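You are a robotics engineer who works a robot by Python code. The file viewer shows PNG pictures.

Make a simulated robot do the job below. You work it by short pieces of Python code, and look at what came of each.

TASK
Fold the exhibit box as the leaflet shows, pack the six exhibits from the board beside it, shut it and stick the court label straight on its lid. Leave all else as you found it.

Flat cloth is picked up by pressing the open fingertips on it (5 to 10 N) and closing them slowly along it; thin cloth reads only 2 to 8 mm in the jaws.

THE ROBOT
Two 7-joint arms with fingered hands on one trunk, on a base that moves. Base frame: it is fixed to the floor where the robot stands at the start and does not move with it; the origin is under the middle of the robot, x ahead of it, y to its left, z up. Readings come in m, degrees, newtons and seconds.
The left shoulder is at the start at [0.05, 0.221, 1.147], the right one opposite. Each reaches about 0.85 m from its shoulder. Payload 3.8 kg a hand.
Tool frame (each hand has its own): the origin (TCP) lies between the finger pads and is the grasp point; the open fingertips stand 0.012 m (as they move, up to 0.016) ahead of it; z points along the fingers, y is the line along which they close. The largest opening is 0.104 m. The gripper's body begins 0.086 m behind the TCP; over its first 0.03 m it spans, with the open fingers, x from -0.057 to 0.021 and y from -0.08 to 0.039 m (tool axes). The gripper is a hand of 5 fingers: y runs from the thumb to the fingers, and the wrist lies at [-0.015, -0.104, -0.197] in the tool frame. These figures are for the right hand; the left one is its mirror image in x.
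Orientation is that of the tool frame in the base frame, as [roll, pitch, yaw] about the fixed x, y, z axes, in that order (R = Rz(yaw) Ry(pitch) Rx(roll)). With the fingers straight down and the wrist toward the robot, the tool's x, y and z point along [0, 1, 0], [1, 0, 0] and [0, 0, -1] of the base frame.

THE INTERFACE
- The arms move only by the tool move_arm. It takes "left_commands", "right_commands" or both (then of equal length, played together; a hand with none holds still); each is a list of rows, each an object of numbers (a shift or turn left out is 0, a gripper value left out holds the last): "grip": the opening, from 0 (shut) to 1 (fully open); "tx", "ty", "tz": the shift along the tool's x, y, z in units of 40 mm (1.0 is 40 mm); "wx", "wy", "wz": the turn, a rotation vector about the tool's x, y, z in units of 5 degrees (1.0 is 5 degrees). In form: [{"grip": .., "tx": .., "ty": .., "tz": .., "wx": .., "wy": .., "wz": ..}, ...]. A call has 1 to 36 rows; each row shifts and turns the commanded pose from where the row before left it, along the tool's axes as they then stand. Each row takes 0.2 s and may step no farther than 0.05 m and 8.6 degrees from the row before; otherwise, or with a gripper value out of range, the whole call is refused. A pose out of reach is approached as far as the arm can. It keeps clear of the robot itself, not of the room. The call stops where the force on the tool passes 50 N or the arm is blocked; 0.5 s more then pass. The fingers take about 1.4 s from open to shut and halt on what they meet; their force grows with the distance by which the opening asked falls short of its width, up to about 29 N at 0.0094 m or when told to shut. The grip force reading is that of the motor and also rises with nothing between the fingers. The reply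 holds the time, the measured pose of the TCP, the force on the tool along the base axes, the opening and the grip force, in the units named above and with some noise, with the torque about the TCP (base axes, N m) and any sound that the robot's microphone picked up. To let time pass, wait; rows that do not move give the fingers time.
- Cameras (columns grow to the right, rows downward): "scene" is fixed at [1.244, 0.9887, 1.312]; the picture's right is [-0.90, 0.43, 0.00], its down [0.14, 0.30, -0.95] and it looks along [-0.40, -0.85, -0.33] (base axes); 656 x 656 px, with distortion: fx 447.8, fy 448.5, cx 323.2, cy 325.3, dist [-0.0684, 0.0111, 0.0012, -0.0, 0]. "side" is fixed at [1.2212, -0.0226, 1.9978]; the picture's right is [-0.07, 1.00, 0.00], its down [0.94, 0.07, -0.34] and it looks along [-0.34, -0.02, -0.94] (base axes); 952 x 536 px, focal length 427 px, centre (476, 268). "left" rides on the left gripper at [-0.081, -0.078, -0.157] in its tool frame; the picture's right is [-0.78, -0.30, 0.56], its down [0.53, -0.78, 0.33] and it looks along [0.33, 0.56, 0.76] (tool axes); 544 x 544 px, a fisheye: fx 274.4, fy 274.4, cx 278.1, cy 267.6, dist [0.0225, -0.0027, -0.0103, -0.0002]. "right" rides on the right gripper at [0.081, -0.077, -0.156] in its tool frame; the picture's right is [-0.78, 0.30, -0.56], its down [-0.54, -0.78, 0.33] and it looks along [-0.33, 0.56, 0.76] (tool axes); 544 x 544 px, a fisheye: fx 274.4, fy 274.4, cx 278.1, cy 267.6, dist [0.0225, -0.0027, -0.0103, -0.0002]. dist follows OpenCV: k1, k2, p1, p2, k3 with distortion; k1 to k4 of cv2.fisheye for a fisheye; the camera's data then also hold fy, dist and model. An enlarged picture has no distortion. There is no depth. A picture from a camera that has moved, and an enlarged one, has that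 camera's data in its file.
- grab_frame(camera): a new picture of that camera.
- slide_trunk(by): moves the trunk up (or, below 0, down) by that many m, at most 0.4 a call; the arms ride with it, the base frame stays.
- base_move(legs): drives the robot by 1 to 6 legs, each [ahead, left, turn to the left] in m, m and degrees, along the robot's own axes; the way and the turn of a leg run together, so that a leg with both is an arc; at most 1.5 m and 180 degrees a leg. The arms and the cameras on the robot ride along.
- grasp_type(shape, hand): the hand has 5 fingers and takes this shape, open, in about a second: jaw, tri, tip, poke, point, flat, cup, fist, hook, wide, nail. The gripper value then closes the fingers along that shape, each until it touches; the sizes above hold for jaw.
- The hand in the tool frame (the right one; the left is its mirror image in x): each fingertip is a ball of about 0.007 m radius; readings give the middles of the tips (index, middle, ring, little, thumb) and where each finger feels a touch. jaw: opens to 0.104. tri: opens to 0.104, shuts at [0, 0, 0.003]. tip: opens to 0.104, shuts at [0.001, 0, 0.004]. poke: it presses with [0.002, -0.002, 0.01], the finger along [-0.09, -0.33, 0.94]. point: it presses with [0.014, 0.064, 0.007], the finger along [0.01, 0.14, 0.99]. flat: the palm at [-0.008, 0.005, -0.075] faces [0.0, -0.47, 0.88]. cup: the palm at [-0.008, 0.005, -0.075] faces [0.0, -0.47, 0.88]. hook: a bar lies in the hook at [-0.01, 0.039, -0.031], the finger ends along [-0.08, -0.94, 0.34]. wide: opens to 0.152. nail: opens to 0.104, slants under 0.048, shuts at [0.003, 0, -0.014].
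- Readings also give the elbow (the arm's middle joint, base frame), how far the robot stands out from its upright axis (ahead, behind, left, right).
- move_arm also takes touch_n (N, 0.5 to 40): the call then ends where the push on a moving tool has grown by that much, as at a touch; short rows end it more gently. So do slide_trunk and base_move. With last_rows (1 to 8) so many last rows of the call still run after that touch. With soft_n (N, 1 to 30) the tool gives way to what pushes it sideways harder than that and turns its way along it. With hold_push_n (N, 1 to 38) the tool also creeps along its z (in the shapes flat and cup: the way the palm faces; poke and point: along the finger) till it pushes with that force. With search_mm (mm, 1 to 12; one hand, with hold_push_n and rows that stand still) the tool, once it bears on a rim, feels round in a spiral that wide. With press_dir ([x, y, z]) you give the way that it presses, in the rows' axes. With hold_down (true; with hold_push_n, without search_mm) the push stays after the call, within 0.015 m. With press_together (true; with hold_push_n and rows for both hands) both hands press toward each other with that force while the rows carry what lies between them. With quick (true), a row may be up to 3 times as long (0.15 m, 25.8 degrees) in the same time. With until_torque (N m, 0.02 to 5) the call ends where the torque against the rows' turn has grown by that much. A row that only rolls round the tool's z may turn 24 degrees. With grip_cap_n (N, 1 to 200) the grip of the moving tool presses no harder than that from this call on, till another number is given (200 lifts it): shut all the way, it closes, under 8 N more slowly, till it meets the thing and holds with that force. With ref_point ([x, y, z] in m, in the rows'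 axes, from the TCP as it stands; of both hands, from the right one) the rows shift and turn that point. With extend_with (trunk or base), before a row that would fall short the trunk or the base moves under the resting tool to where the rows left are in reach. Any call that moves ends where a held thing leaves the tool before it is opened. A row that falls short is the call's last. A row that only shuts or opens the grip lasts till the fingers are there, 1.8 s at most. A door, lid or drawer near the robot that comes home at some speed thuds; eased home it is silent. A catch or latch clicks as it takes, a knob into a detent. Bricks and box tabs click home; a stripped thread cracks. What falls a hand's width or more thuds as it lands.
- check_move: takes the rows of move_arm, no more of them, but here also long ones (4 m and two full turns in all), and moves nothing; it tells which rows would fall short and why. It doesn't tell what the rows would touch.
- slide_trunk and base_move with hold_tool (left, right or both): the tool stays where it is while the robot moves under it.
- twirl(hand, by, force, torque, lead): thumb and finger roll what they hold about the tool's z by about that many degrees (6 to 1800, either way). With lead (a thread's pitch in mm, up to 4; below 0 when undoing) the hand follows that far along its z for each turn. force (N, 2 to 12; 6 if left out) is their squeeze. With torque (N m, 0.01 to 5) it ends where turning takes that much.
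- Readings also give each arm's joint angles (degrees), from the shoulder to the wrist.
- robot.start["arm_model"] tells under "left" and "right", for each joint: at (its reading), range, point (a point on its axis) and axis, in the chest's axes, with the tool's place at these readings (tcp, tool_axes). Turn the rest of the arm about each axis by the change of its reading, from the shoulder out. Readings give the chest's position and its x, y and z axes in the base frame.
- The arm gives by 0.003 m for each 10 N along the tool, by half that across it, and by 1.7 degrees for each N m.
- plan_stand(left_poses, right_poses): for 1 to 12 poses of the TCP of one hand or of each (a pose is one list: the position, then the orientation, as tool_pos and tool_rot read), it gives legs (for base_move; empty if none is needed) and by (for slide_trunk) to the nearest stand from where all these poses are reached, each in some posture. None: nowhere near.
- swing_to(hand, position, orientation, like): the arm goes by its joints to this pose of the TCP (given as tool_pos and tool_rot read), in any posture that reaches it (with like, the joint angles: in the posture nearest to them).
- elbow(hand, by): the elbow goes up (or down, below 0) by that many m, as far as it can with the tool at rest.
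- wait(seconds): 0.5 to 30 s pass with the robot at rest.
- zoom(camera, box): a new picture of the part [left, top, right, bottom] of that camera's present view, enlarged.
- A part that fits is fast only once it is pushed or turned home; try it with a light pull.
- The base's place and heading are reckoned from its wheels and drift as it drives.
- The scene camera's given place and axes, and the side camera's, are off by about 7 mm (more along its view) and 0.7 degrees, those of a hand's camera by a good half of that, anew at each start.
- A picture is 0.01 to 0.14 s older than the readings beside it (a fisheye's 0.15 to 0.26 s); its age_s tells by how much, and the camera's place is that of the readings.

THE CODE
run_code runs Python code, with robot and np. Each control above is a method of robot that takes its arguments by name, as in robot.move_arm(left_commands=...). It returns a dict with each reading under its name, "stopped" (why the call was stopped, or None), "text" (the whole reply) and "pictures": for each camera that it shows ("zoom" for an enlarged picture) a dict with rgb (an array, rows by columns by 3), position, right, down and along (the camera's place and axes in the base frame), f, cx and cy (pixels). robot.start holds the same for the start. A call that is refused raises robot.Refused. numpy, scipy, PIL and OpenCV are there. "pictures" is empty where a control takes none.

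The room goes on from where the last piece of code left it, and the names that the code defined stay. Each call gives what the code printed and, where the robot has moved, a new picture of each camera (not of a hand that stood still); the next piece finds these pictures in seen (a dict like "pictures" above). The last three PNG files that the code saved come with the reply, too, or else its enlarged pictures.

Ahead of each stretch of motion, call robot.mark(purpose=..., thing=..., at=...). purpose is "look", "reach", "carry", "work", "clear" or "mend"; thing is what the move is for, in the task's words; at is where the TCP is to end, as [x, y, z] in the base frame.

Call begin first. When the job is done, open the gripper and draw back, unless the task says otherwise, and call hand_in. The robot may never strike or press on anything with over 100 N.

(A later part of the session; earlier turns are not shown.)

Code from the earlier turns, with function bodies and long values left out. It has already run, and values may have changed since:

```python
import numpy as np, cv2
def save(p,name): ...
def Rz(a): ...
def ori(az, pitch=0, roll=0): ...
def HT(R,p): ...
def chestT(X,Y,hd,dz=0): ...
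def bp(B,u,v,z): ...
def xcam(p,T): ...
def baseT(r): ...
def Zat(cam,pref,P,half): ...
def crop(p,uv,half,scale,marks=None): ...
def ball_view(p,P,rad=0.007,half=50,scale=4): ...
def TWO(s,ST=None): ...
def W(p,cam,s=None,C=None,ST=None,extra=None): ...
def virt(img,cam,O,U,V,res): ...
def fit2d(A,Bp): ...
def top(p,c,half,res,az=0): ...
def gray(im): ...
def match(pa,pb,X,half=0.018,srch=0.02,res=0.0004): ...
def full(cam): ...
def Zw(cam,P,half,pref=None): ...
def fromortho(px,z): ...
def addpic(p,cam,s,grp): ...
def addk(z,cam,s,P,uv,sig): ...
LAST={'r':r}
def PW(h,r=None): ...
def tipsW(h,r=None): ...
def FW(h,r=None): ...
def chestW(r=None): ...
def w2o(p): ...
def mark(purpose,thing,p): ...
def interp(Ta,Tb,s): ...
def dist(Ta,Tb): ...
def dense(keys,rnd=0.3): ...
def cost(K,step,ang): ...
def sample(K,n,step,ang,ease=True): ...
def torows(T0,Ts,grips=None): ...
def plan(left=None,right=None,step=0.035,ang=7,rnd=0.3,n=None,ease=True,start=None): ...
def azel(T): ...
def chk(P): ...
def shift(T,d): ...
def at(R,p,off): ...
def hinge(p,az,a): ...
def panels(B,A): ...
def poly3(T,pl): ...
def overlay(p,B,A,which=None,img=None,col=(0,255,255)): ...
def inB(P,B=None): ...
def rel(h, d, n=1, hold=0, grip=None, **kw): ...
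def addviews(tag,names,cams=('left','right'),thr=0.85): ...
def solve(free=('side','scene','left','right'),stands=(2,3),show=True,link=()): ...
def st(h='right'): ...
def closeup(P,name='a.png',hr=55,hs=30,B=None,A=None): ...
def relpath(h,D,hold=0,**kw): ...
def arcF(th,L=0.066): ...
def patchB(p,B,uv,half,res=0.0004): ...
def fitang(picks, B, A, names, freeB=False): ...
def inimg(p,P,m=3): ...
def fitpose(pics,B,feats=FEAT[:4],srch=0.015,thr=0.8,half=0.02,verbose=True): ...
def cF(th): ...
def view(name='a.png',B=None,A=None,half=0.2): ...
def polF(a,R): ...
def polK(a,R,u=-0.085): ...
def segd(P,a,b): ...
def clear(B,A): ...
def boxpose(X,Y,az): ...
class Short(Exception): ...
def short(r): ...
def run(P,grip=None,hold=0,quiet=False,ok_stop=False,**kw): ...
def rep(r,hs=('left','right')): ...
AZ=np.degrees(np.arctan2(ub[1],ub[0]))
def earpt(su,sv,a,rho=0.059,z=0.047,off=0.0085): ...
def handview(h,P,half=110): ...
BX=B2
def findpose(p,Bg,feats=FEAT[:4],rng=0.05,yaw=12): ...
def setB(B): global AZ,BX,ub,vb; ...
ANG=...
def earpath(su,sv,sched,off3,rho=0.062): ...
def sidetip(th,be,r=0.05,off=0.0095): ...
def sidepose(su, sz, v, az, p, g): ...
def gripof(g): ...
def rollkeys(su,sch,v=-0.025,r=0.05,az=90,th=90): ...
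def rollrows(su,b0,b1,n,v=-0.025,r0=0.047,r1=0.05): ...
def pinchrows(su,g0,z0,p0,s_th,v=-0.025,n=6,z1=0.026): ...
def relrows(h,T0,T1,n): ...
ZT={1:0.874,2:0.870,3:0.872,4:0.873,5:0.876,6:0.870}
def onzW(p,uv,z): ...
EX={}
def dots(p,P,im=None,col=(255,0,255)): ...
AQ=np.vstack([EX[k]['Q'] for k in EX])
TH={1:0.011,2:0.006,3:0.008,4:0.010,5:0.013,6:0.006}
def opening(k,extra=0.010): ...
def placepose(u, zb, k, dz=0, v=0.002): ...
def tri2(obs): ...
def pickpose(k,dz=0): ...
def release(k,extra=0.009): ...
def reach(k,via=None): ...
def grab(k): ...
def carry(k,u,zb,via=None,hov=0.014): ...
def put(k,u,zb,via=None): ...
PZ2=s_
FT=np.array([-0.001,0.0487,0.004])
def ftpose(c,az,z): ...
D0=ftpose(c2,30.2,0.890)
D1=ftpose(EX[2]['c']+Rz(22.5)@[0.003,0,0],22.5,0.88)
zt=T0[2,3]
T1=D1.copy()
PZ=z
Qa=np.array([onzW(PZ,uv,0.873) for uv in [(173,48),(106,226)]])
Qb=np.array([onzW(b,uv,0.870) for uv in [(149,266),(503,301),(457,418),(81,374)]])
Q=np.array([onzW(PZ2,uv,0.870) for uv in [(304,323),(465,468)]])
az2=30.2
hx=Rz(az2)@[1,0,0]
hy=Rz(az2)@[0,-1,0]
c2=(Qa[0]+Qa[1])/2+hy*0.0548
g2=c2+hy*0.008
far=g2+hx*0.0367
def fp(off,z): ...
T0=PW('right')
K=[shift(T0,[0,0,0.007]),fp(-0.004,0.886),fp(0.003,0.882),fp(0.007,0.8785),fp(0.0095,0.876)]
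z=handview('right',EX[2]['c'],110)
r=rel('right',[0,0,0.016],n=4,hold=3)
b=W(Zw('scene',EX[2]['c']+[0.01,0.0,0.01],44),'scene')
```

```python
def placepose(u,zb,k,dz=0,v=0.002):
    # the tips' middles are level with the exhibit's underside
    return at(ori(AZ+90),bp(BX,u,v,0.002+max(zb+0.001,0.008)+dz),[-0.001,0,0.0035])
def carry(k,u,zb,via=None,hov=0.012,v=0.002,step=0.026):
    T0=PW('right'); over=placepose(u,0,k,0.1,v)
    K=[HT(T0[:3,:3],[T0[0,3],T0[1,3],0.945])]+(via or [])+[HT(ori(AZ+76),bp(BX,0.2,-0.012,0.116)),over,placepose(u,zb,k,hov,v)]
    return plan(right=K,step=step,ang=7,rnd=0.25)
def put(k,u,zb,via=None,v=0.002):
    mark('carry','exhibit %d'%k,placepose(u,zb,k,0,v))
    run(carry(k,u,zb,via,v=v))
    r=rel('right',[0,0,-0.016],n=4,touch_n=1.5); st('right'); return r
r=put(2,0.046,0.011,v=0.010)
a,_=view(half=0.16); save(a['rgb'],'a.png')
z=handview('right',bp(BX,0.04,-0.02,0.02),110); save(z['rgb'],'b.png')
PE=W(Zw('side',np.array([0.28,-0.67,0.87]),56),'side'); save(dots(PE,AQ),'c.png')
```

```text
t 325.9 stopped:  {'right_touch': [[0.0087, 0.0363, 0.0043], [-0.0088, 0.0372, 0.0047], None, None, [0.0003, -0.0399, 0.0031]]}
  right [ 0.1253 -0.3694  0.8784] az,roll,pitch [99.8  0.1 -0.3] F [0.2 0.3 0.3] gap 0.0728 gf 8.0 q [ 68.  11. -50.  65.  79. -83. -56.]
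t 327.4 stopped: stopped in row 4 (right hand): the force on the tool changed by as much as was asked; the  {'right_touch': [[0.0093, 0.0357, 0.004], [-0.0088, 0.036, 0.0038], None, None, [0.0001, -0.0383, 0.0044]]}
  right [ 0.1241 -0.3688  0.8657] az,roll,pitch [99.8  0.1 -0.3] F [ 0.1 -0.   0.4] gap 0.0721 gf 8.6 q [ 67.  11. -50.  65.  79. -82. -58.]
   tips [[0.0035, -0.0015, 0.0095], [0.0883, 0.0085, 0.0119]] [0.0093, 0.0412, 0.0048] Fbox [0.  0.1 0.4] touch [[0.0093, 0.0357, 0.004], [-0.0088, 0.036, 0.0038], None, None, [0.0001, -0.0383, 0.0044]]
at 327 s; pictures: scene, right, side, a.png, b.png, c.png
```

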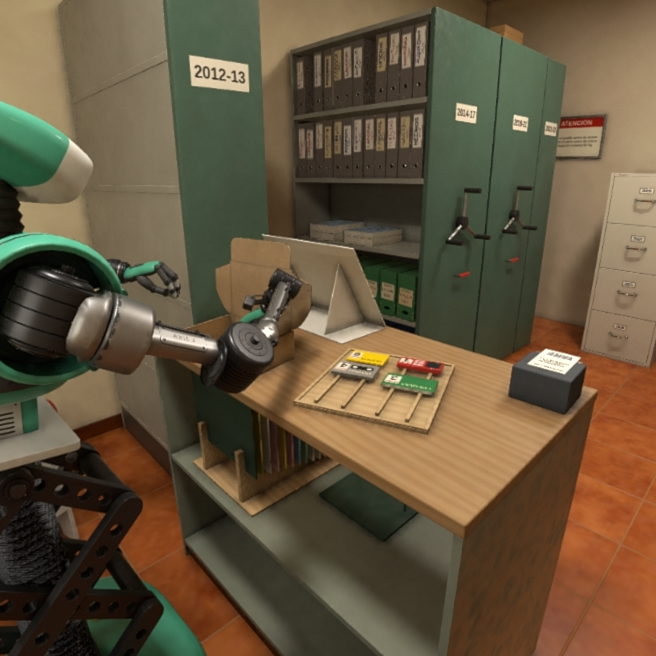

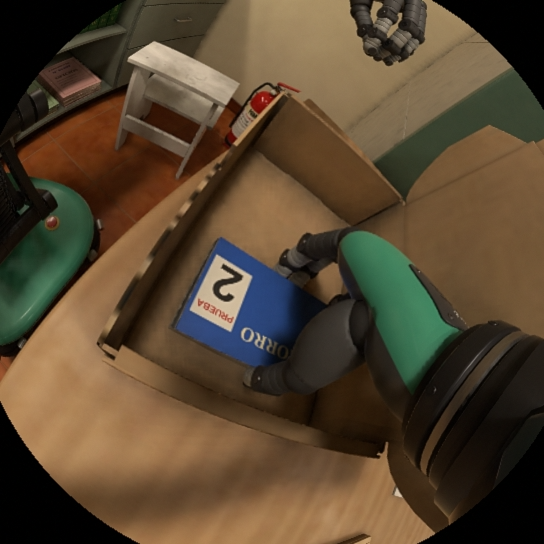

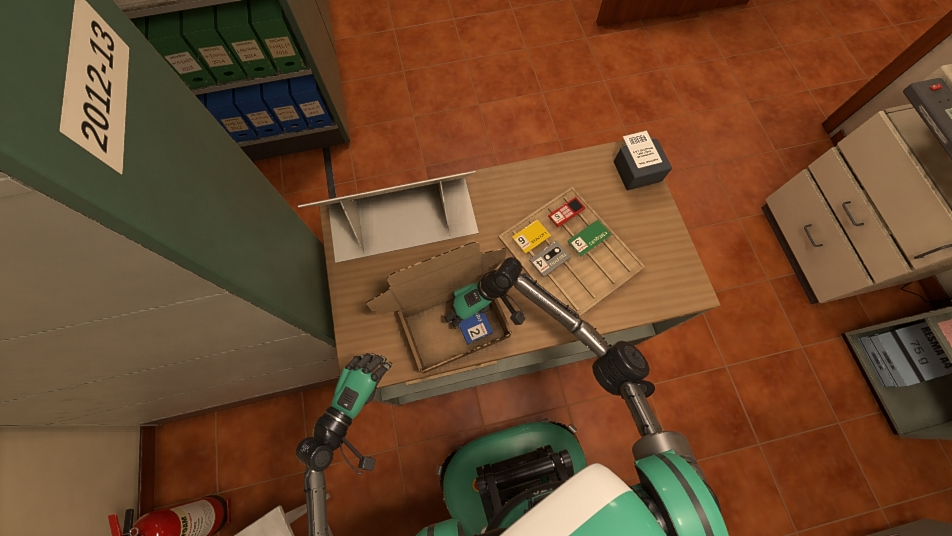

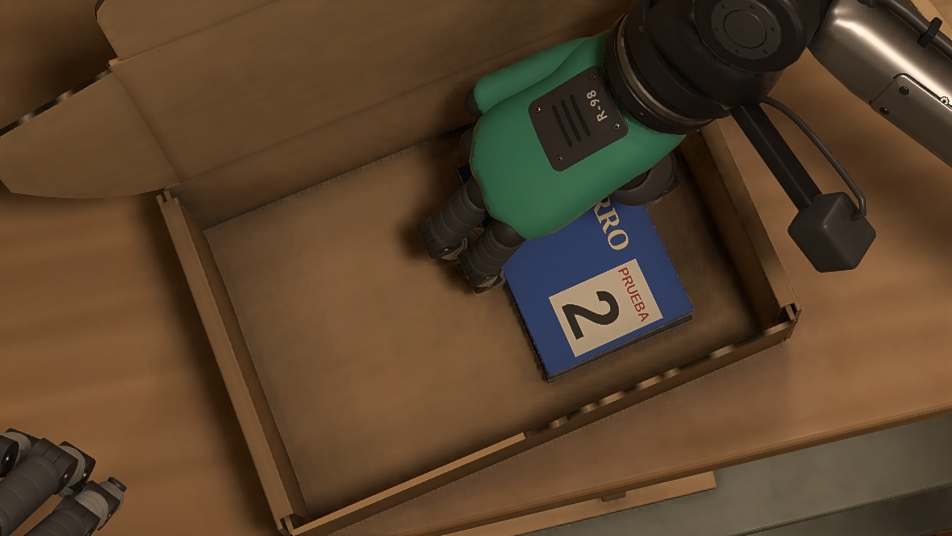

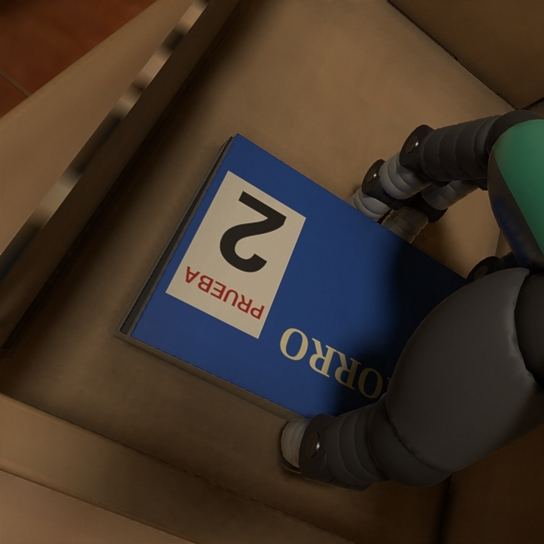

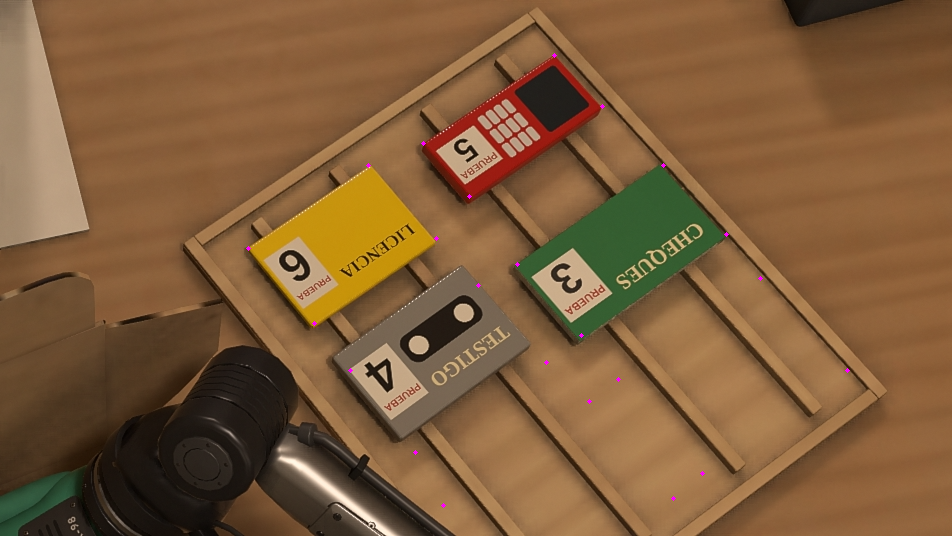

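```python
def setEX(k,p,c):
    Q=np.array([onzW(p,uv,ZT[k]) for uv in c]); L=((Q[1]-Q[0])+(Q[2]-Q[3]))/2
    EX[k].update(c=Q.mean(0),az=np.degrees(np.arctan2(L[1],L[0]))+90,Q=Q); print(k,np.round(Q.mean(0),4),round(EX[k]['az'],1))
setEX(4,PE,[(334,356),(461,266),(529,342),(401,436)])
def pickpose(k,dz=0):
    e=EX[k]; return HT(ori(e['az']+0.4),np.array([*(e['c']+Rz(e['az'])@[0,0.001,0])[:2],0.8713+(0.0015 if TH[k]>0.009 else 0)+dz]))
def reach(k,via=None):
    T0=PW('right'); u0=inB(np.array([T0[:3,3]]))[0]
    K=[HT(T0[:3,:3],bp(BX,u0[0],u0[1],0.115)),HT(ori(AZ+76),bp(BX,0.2,-0.012,0.118))]+(via or [])+[pickpose(k,0.075),pickpose(k,0.018)]
    P=plan(right=K,step=0.04,ang=8,rnd=0.25); n=len(P['right'][1]); k0=next(i for i,T in enumerate(P['right'][1]) if T[2,3]>0.93)
    g=[None]*n; g[k0]=opening(k,0.011); mark('reach','exhibit %d'%k,pickpose(k))
    run(P,grip={'right':g})
    return rel('right',pickpose(k)[:3,3]-PW('right')[:3,3],n=4,touch_n=2)
def grab(k):
    r=robot.move_arm(right_commands=[dict(grip=max(0,opening(k,-0.02))),dict(tx=0.0)],grip_cap_n=8); LAST['r']=r; rep(r,['right'])
    assert abs(r['right_finger_gap']-EX[k]['W'])<0.008, 'width'
release(2); r=reach(3); print(np.round(tipsW('right')[[0,1,4]],4))
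b=W(Zw('scene',EX[3]['c'],40),'scene'); save(b['rgb'],'b.png')
z=handview('right',EX[3]['c'],110); save(dots(z,EX[3]['Q']),'c.png')
a,_=view(half=0.16); save(a['rgb'],'a.png')
```

```text
4 [ 0.2375 -0.6278  0.873 ] 23.3
t 333.0 stopped:  {}
  right [ 0.2746 -0.7595  0.8872] az,roll,pitch [22.1 -0.1  0.3] F [ 0.4 -0.4  0.4] gap 0.0693 gf 0.1 q [ 64.  40. -33.  57.  62. -66. -20.]
t 334.1 stopped:  {}
  right [ 0.2722 -0.7572  0.8735] az,roll,pitch [22.1 -0.1  0.3] F [-0.2 -0.1 -0.1] gap 0.0693 gf 0.0 q [ 62.  40. -33.  58.  62. -64. -20.]
[[ 0.3082 -0.7341  0.8695]
 [ 0.3136 -0.7498  0.8699]
 [ 0.2326 -0.7739  0.8703]]
at 334 s; pictures: scene, right, side, b.png, c.png, a.png
```

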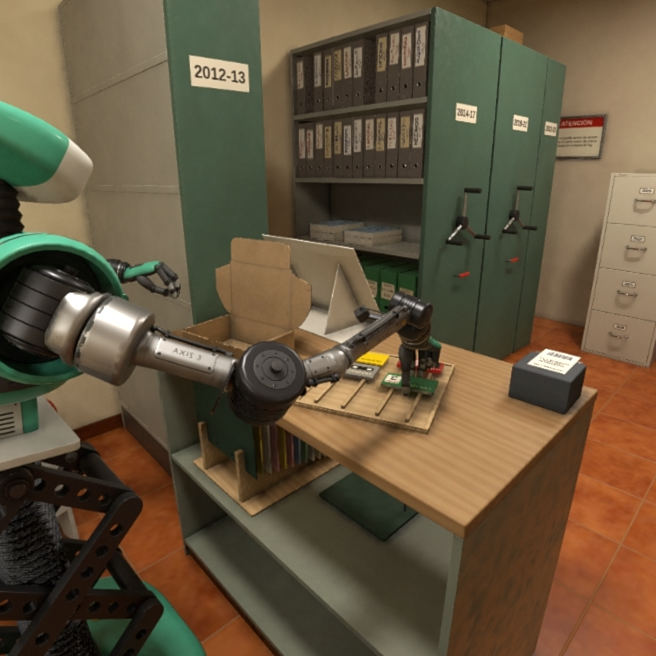

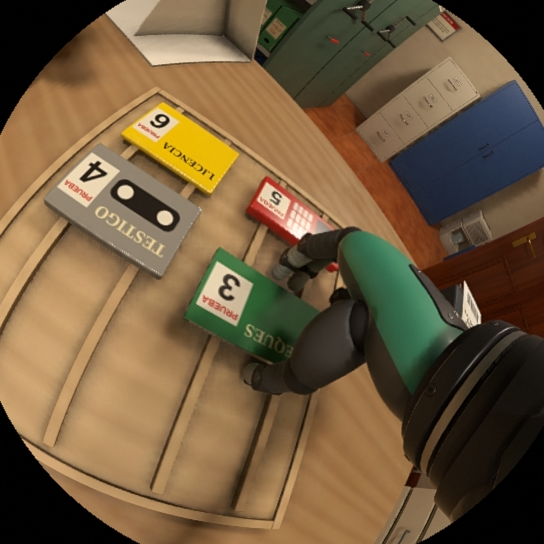

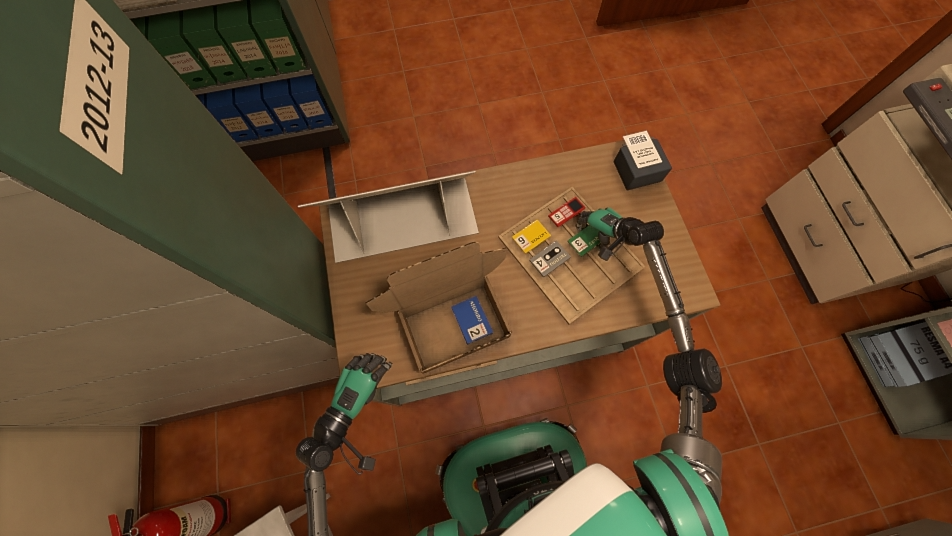

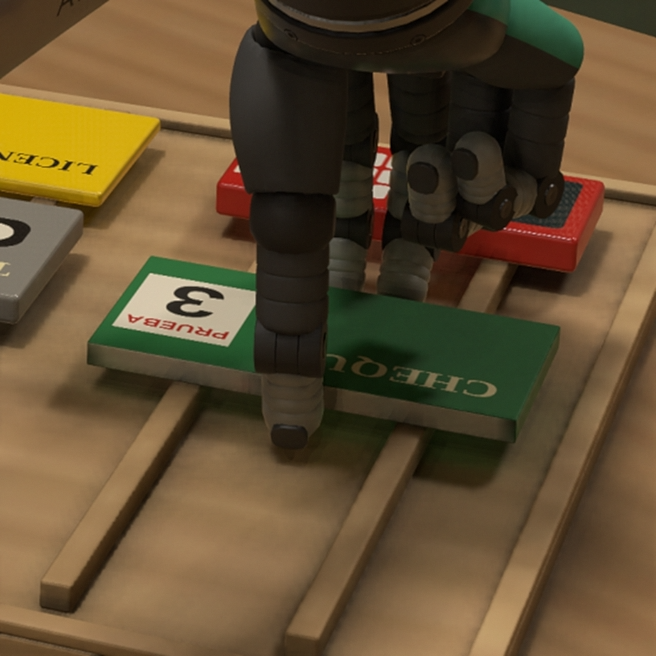

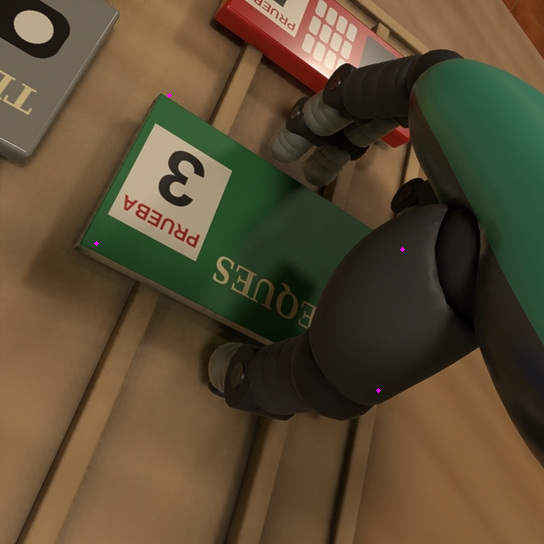

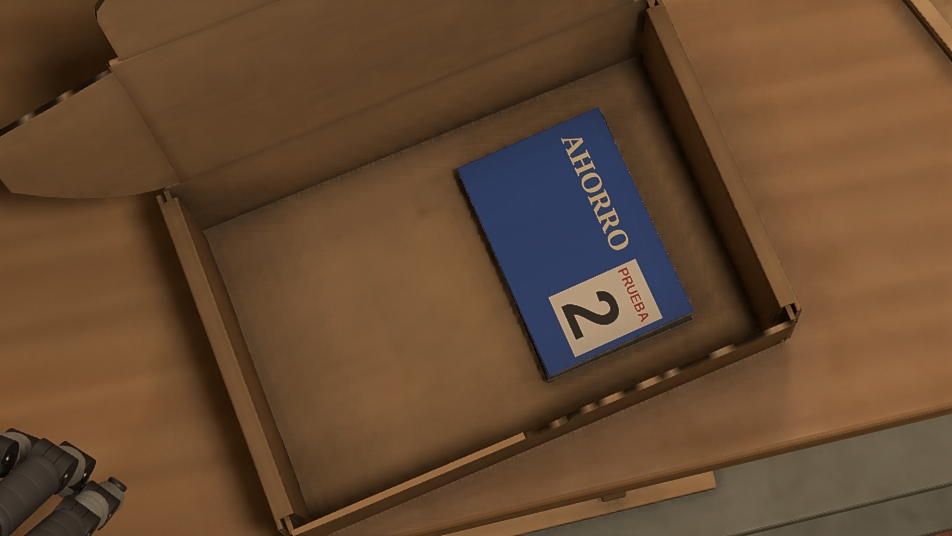

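```python
def grab(k,dz=0.0):
    r=robot.move_arm(right_commands=[dict(grip=max(0,opening(k,-0.02)),tz=dz/0.04),dict(tx=0.0)],grip_cap_n=8); LAST['r']=r; rep(r,['right'])
    assert abs(r['right_finger_gap']-EX[k]['W'])<0.008, 'width'
grab(3,0.0012)
r=put(3,0.046,0.021,via=[HT(ori(45),[0.16,-0.66,0.962])])
a,_=view(half=0.16); save(a['rgb'],'a.png')
z=handview('right',bp(BX,0.04,-0.02,0.02),110); save(z['rgb'],'b.png')
```

```text
t 334.9 stopped:  {'right_touch': [[0.0085, 0.0274, 0.0037], [-0.0079, 0.0268, 0.0036], None, None, [0.0002, -0.0332, 0.0031]]}
  right [ 0.2713 -0.7559  0.871 ] az,roll,pitch [22.3 -0.2  0.3] F [-0.9 -1.  -0.5] gap 0.0565 gf 7.8 q [ 63.  40. -35.  58.  63. -64. -20.]
t 340.1 stopped:  {'right_touch': [[0.0082, 0.0293, 0.0035], [-0.0085, 0.029, 0.0039], None, None, [-0.0002, -0.0309, 0.003]]}
  right [ 0.1202 -0.3728  0.8932] az,roll,pitch [99.2  0.2  0. ] F [ 0.5 -0.6  0.2] gap 0.0548 gf 8.0 q [ 67.  12. -49.  69.  79. -85. -54.]
t 341.7 stopped: stopped in row 4 (right hand): the force on the tool changed by as much as was asked; the  {'right_touch': [[0.0079, 0.0287, 0.0039], [-0.0087, 0.0297, 0.0046], None, None, [-0.0002, -0.0311, 0.0029]]}
  right [ 0.1194 -0.3705  0.8804] az,roll,pitch [99.2  0.2  0.1] F [0.1 0.5 0.1] gap 0.0548 gf 7.8 q [ 66.  12. -49.  68.  78. -84. -55.]
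   tips [[0.0114, -0.004, 0.0259], [0.0823, 0.0034, 0.0259]] [0.0073, 0.034, 0.0034] Fbox [-0.5  0.2  0.1] touch [[0.0079, 0.0287, 0.0039], [-0.0087, 0.0297, 0.0046], None, None, [-0.0002, -0.0311, 0.0029]]
at 342 s; pictures: scene, right, side, a.png, b.png
```

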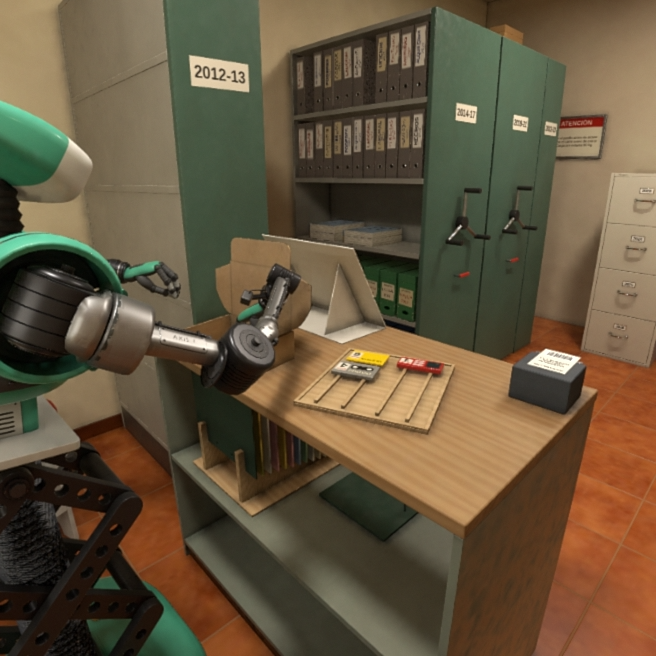

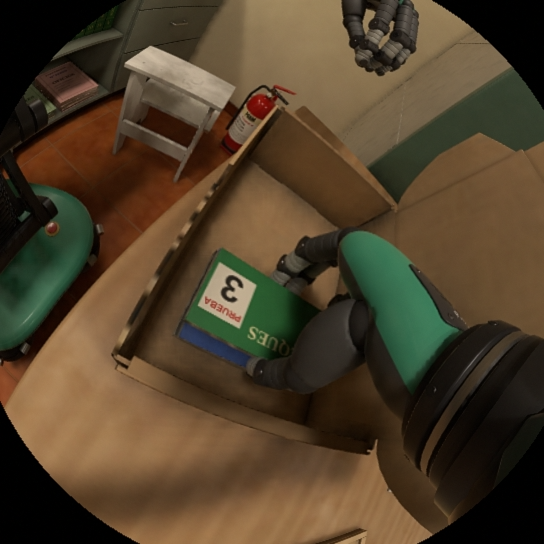

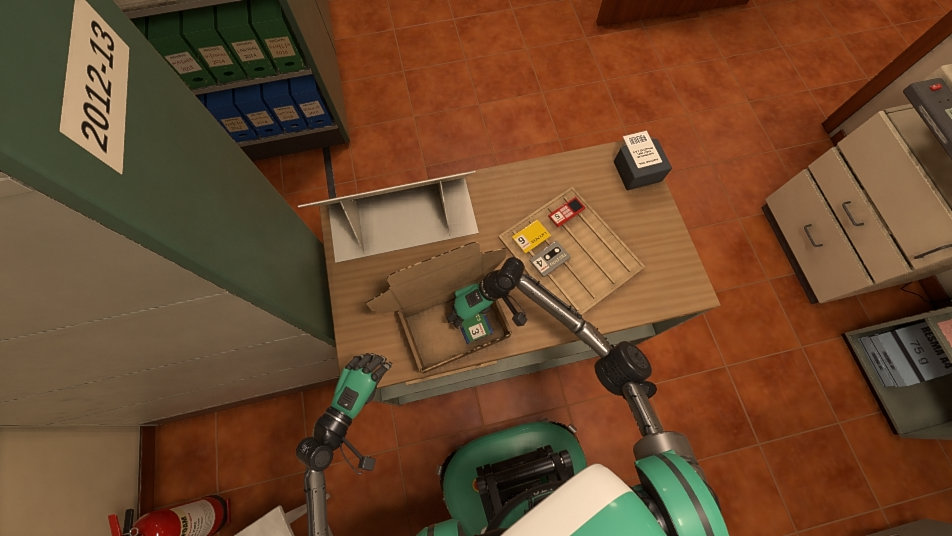

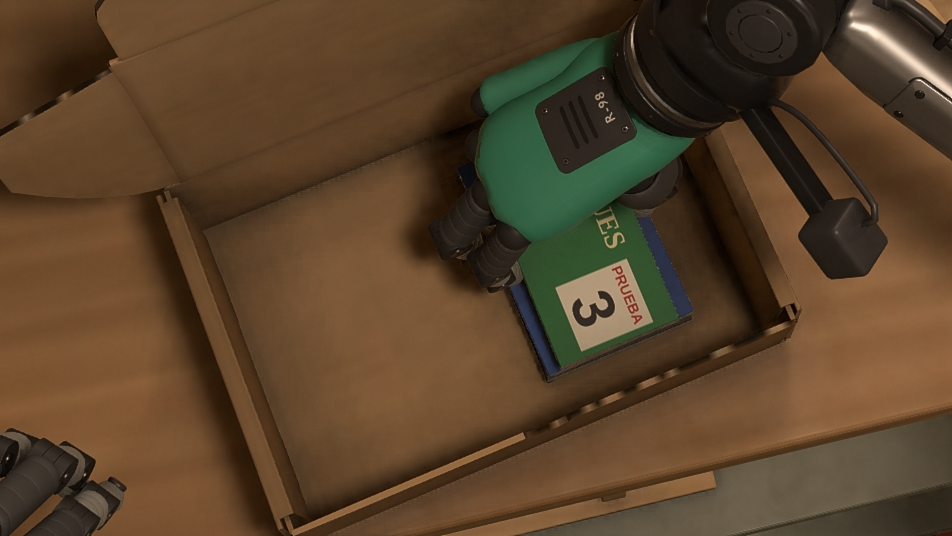

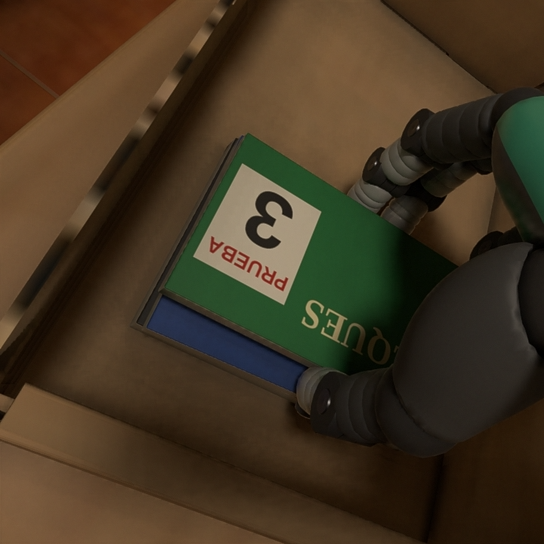

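```python
from matplotlib.path import Path as MPath
```

```text
Traceback (most recent call last):
  File "code133", line 1, in <module>
    from matplotlib.path import Path as MPath
ModuleNotFoundError: No module named 'matplotlib'
at 342 s; pictures: none, as the robot has not moved
```

```python
def handpts(h,g=0.075):
    y=g/2; yp=max(y+0.003,0.026)
    S=[('itip',.007,y,.003,.008),('ipip',.004,yp,-.038,.011),('imcp',.004,.03,-.08,.012),('mtip',-.011,y,.004,.008),('mpip',-.011,yp+.008,-.04,.011),('mmcp',-.013,.03,-.08,.012),
       ('rtip',-.028,y,0,.008),('rpip',-.028,yp+.005,-.04,.011),('rmcp',-.03,.025,-.08,.012),('ltip',-.043,y,-.016,.008),('lmcp',-.046,.02,-.08,.012),
       ('ttip',0,-y,.003,.009),('tmid',0,-max(y+.005,.03),-.04,.012),('tbase',.003,-.05,-.09,.02),('palm',-.016,-.02,-.11,.04),('flange',-.015,-.07,-.15,.04),('wrist',-.015,-.104,-.197,.05),('cam',.081,-.077,-.156,.022)]
    P=np.array([s[1:4] for s in S]); 
    if h=='left': P[:,0]*=-1
    return [s[0] for s in S],P,np.array([s[4] for s in S])
def pdist(T,pl,X):
    x=(X-T[:3,3])@T[:3,:3]; c=np.array(pl,np.float32).reshape(-1,1,2)*1000
    d=np.array([max(0,-cv2.pointPolygonTest(c,(float(a*1000),float(b*1000)),True))/1000 for a,b in x[:,:2]])
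    return np.hypot(d,x[:,2]+0.0)-0.002
def clr(h,Ts,g=0.075,A=None,B=None,which=None,skip=(),top=3):
    nm,P,R=handpts(h,g); out={}
    for i,T in enumerate(Ts):
        Pn=panels(BX if B is None else B,(ANG if A is None else (A[i] if isinstance(A,list) else A))); X=P@T[:3,:3].T+T[:3,3]
        for n,(Tp,pl) in Pn.items():
            if n in('B','FL','FR','KL','KR') or (which and n not in which): continue
            d=pdist(Tp,pl,X)-R
            for j in range(len(nm)):
                if nm[j] in skip: continue
                key=(nm[j],n)
                if key not in out or d[j]<out[key][0]: out[key]=(d[j],i)
    best=sorted(out.items(),key=lambda kv:kv[1][0])[:top]
    print(h,'clear:',[(k,round(float(v[0]),3),v[1]) for k,v in best]); return best[0][1][0]
VIA4=[HT(ori(52),[0.145,-0.615,0.965])]
VIA6=[HT(ori(48),[0.16,-0.63,0.965]),HT(ori(26),[0.28,-0.63,0.96])]
def reachplan(k,via=None):
    T0=PW('right'); u0=inB(np.array([T0[:3,3]]))[0]
    K=[HT(T0[:3,:3],bp(BX,u0[0],u0[1],0.115)),HT(ori(AZ+76),bp(BX,0.2,-0.012,0.118))]+(via or [])+[pickpose(k,0.075),pickpose(k,0.018)]
    return plan(right=K,step=0.04,ang=8,rnd=0.25)
for k,v in ((4,VIA4),(6,VIA6)): clr('right',reachplan(k,v)['right'][1],0.087,top=5)
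clr('right',[placepose(-0.052,0,4,dz) for dz in (0,0.03,0.06,0.1)],0.087,top=6)
```

```text
right clear: [(('tmid', 'RL'), 0.015, 0), (('tmid', 'PL'), 0.015, 0), (('ttip', 'PL'), 0.015, 1), (('ttip', 'RL'), 0.015, 1), (('tmid', 'SL'), 0.021, 0)]
right clear: [(('tmid', 'PL'), 0.015, 0), (('tmid', 'RL'), 0.015, 0), (('ttip', 'PL'), 0.015, 1), (('ttip', 'RL'), 0.015, 1), (('tmid', 'SL'), 0.02, 0)]
right clear: [(('mpip', 'RR'), -0.002, 0), (('rpip', 'RR'), 0.001, 0), (('mpip', 'PR'), 0.002, 1), (('rpip', 'PR'), 0.004, 1), (('mpip', 'SR'), 0.004, 0), (('ipip', 'RR'), 0.006, 0)]
at 342 s; pictures: none, as the robot has not moved
```

```python
def reach(k,via=None):
    P=reachplan(k,via); n=len(P['right'][1]); k0=next(i for i,T in enumerate(P['right'][1]) if T[2,3]>0.93)
    g=[None]*n; g[k0]=opening(k,0.010); mark('reach','exhibit %d'%k,pickpose(k))
    run(P,grip={'right':g})
    return rel('right',pickpose(k)[:3,3]-PW('right')[:3,3],n=4,touch_n=2)
release(3); r=reach(4,VIA4); print(np.round(tipsW('right')[[0,1,4]],4))
b=W(Zw('scene',EX[4]['c'],40),'scene'); save(b['rgb'],'b.png')
z=handview('right',EX[4]['c'],110); save(dots(z,EX[4]['Q']),'c.png')
a,_=view(half=0.16); save(a['rgb'],'a.png')
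print(np.round(inB(np.array([onzW(a,uv,0.868) for uv in [(456,168),(546,376),(692,315),(598,108)]])),4))
```

```text
t 347.0 stopped:  {}
  right [ 0.2387 -0.6268  0.8883] az,roll,pitch [23.7  0.  -0.2] F [-0.2  0.6  0.3] gap 0.0714 gf 0.1 q [ 58.  37. -37.  79.  52. -70.   1.]
t 348.2 stopped:  {}
  right [ 0.2374 -0.6274  0.8731] az,roll,pitch [23.8 -0.1 -0.1] F [ 0.1  0.3 -0.9] gap 0.0714 gf 0.0 q [ 57.  37. -37.  79.  52. -68.   1.]
[[ 0.2729 -0.6024  0.869 ]
 [ 0.2807 -0.6185  0.8687]
 [ 0.1975 -0.6449  0.8698]]
[[ 0.0086  0.0547  0.0168]
 [ 0.0105 -0.0549  0.0168]
 [ 0.085  -0.0549  0.0168]
 [ 0.0834  0.056   0.0168]]
at 348 s; pictures: scene, right, side, b.png, c.png, a.png
```

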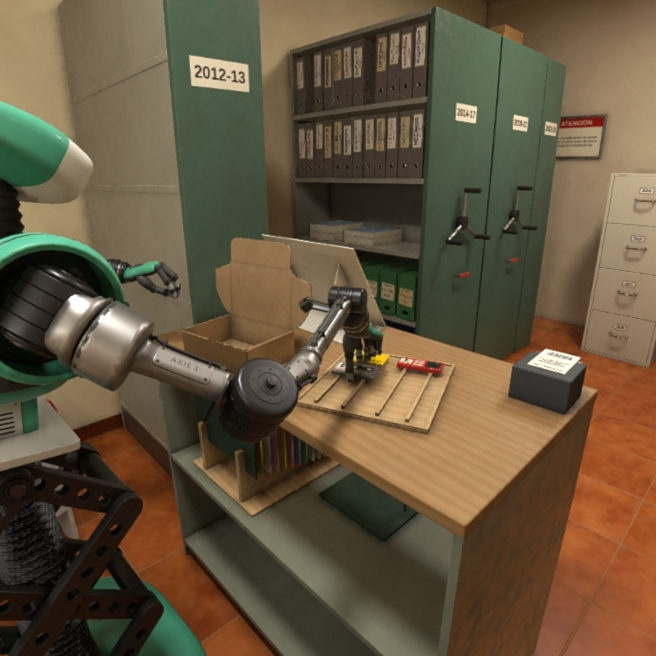

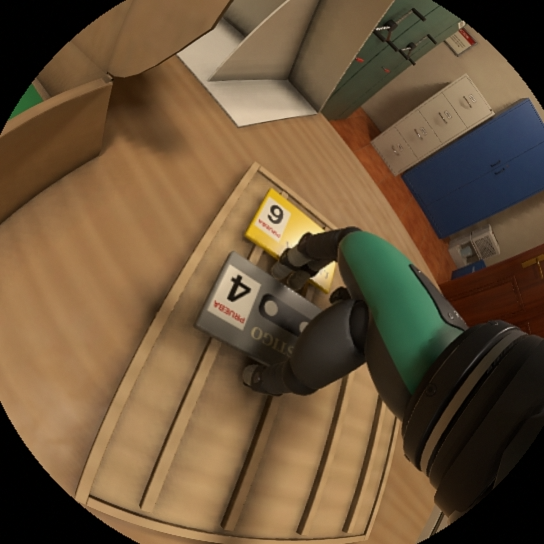

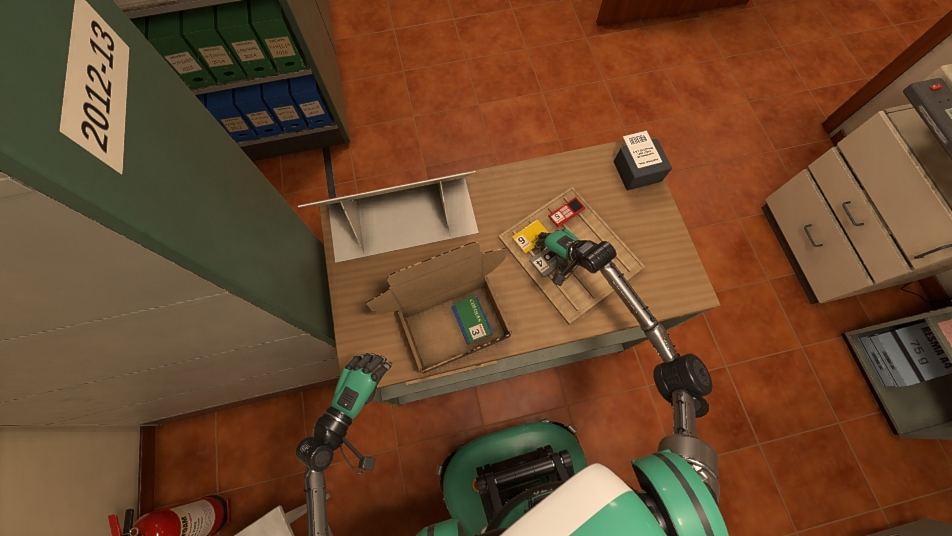

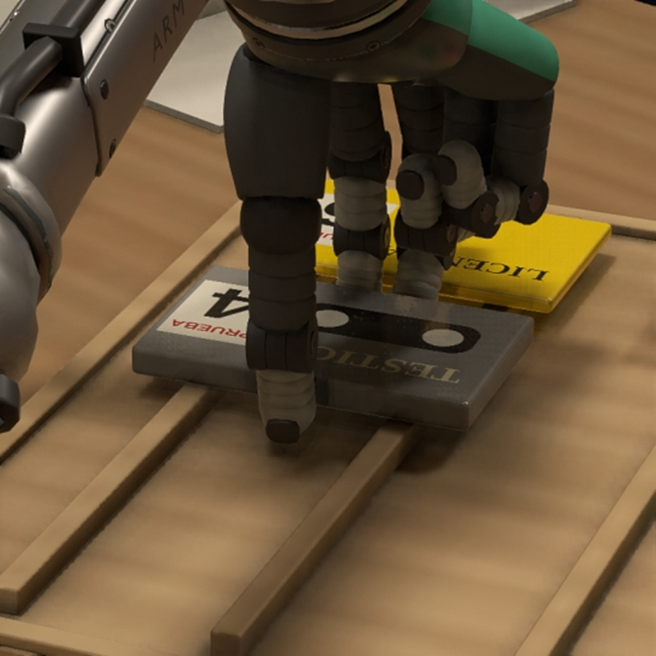

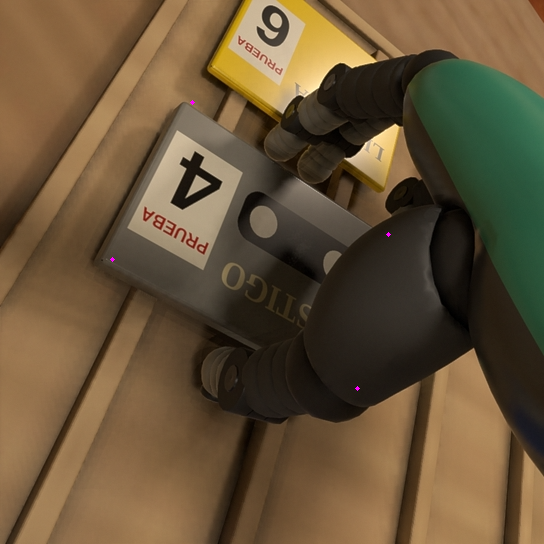

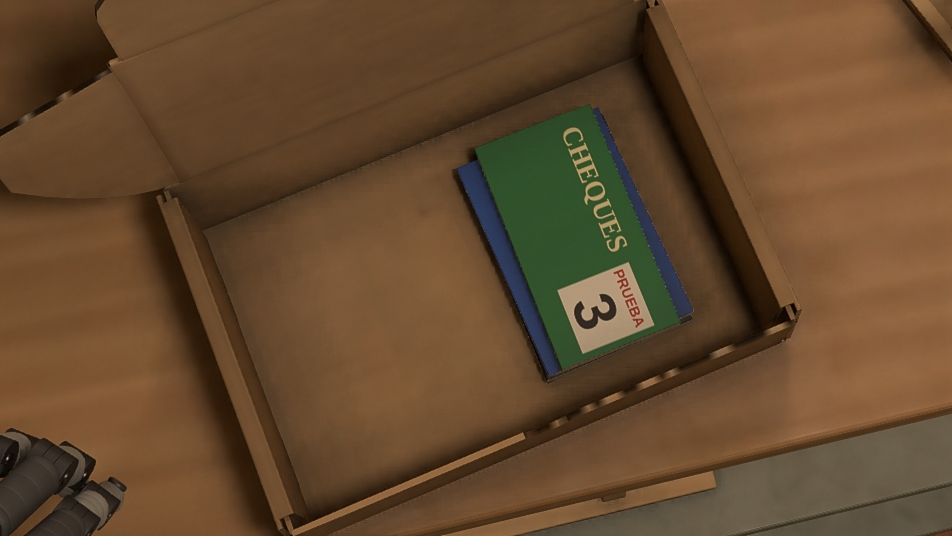

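```python
grab(4)
P=carry(4,-0.047,0,via=VIA4); chk(P); clr('right',P['right'][1],0.075,top=4)
r=put(4,-0.047,0,via=VIA4)
a,_=view(half=0.16); save(a['rgb'],'a.png')
z=handview('right',bp(BX,-0.04,-0.02,0.02),120); save(z['rgb'],'b.png')
```

```text
t 349.7 stopped:  {'left_mean force': [-0.08, 0.06, -0.19], 'right_mean force': [0.07, 0.23, 0.03], 'right_touch': [[0.0092, 0.0324, 0.0037], [-0.0084, 0.0311, 0.0047], None, None, [0.0007, -0.0312, 0.0032]]}
  right [ 0.2372 -0.6276  0.8731] az,roll,pitch [23.8 -0.1 -0.2] F [-0.3 -0.8 -1.2] gap 0.0584 gf 8.0 q [ 57.  37. -37.  79.  52. -68.   1.]
right: every row is in reach
right fingertips at the last pose, as now bent (base frame): [[0.981, -0.178, 0.874], [0.965, -0.185, 0.874], [0.933, -0.151, 0.94], [0.922, -0.154, 0.946], [0.944, -0.113, 0.875]]
right clear: [(('mpip', 'RR'), 0.009, 24), (('mpip', 'PR'), 0.009, 23), (('rpip', 'RR'), 0.012, 24), (('rpip', 'PR'), 0.012, 23)]
t 355.2 stopped:  {'right_touch': [[0.0086, 0.0325, 0.0043], [-0.0088, 0.0316, 0.004], None, None, [0.0004, -0.0313, 0.0035]]}
  right [ 0.1008 -0.2798  0.8771] az,roll,pitch [99.5 -0.1  0.1] F [ 0.1 -0.4 -0.4] gap 0.0581 gf 8.0 q [ 69.   0. -53.  61.  74. -79. -51.]
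t 356.8 stopped: stopped in row 4 (right hand): the force on the tool changed by as much as was asked; the  {'right_touch': [[0.0078, 0.0325, 0.0039], [-0.0091, 0.0327, 0.0043], None, None, [-0.0003, -0.0332, 0.0024]]}
  right [ 0.1007 -0.2787  0.8653] az,roll,pitch [99.5 -0.1  0.1] F [-0.8 -0.2 -0.4] gap 0.0586 gf 8.3 q [ 68.  -0. -54.  60.  74. -78. -52.]
   tips [[-0.085, -0.0082, 0.01], [-0.0111, -0.0002, 0.0112]] [0.008, 0.0368, 0.0041] Fbox [ 0.1 -0.8 -0.4] touch [[0.0078, 0.0325, 0.0039], [-0.0091, 0.0327, 0.0043], None, None, [-0.0003, -0.0332, 0.0024]]
at 357 s; pictures: scene, right, side, a.png, b.png
```

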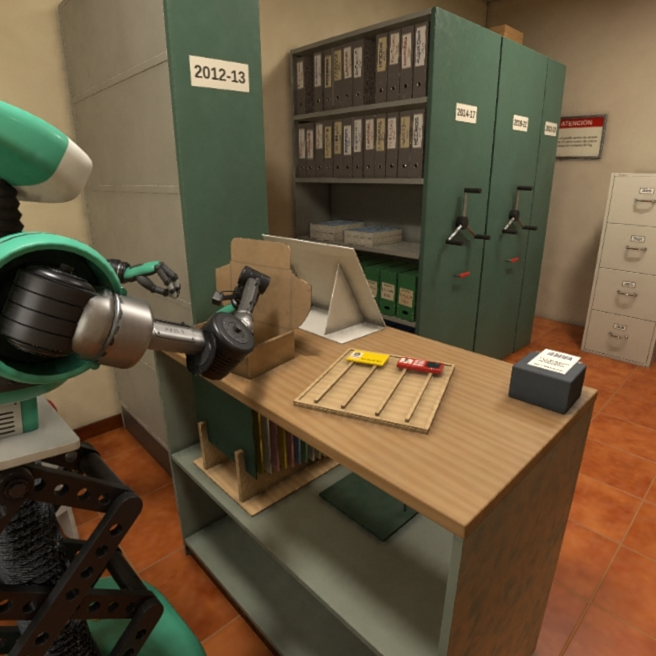

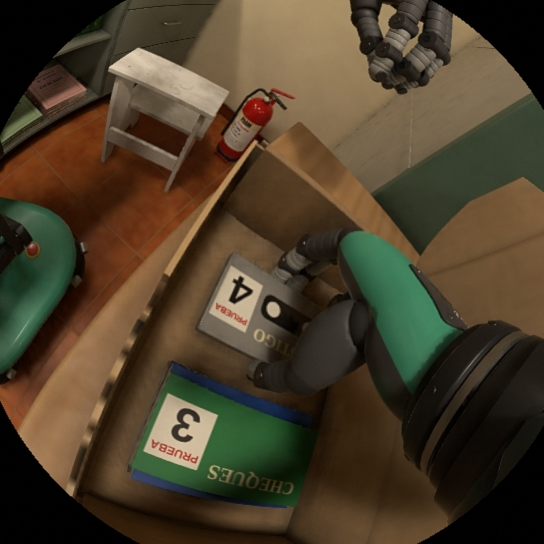

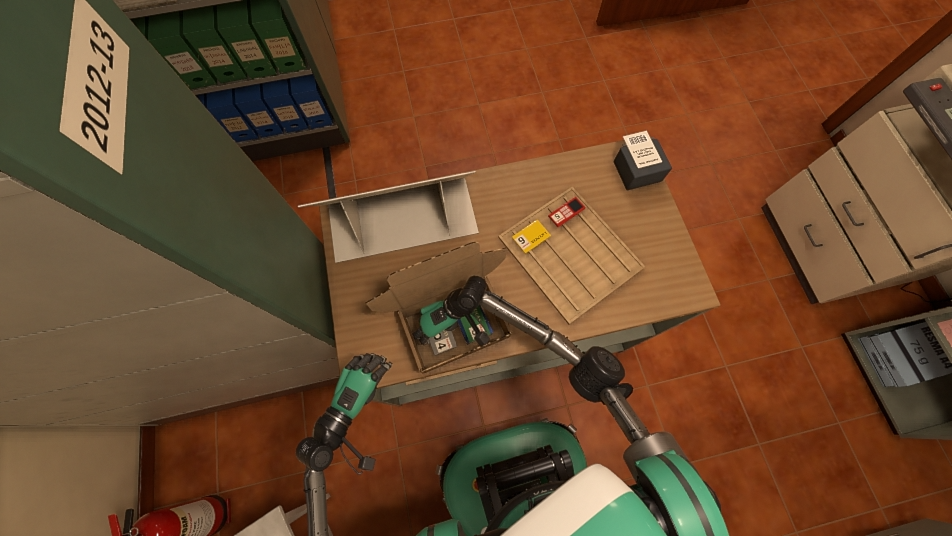

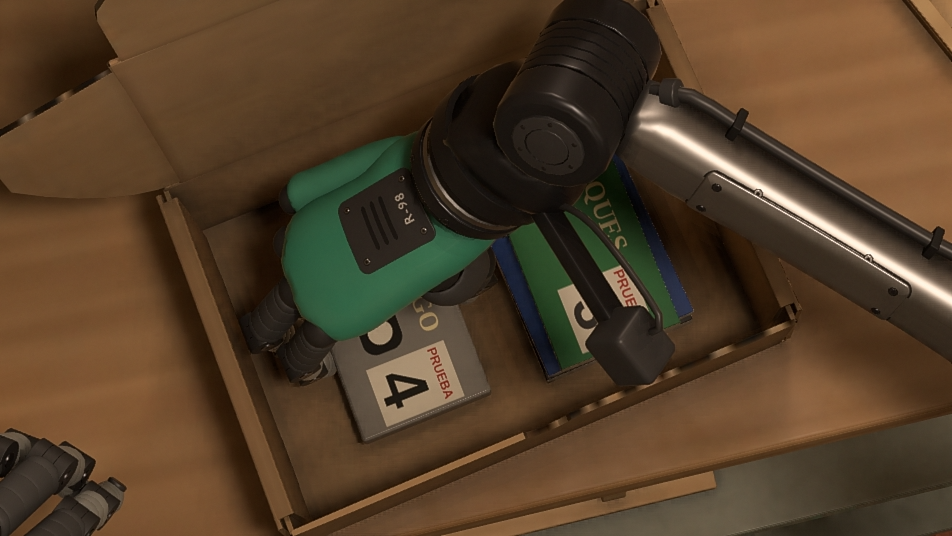

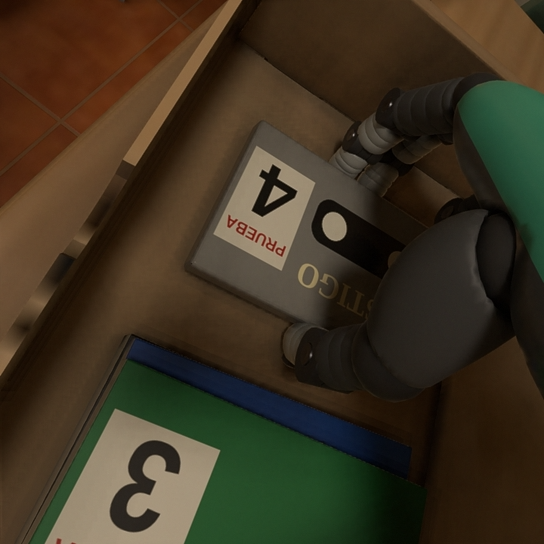

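```python
EX[6]['c']=EX[6]['c']-Rz(23)@[0.0015,0,0]; EX[6]['az']=23.0
release(4,0.007)
P=reachplan(6,VIA6); chk(P); clr('right',P['right'][1],0.085,top=4)
r=reach(6,VIA6); print(np.round(tipsW('right')[[0,1,4]],4))
b=W(Zw('scene',EX[6]['c'],40),'scene'); save(b['rgb'],'b.png')
z=handview('right',EX[6]['c'],110); save(dots(z,EX[6]['Q']),'c.png')
a,_=view(half=0.16); save(a['rgb'],'a.png')
```

```text
right: every row is in reach
right fingertips at the last pose, as now bent (base frame): [[0.648, 0.078, 0.885], [0.637, 0.091, 0.884], [0.664, 0.132, 0.953], [0.658, 0.143, 0.959], [0.711, 0.135, 0.885]]
right clear: [(('mpip', 'RR'), 0.003, 0), (('mpip', 'PR'), 0.003, 0), (('rpip', 'PR'), 0.006, 0), (('rpip', 'RR'), 0.006, 0)]
t 362.4 stopped:  {}
  right [ 0.3164 -0.5964  0.8881] az,roll,pitch [23.2 -0.1  0.1] F [ 0.3  0.1 -0.4] gap 0.0714 gf 0.2 q [ 72.  20. -39.  47.  50. -63. -10.]
t 363.5 stopped:  {}
  right [ 0.3131 -0.5956  0.873 ] az,roll,pitch [23.2 -0.1  0.1] F [ 0.4 -0.8 -0.1] gap 0.0714 gf 0.0 q [ 70.  20. -39.  48.  49. -62.  -9.]
[[ 0.3497 -0.5715  0.8683]
 [ 0.3566 -0.5874  0.8688]
 [ 0.2735 -0.6128  0.8701]]
at 364 s; pictures: scene, right, side, b.png, c.png, a.png
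```

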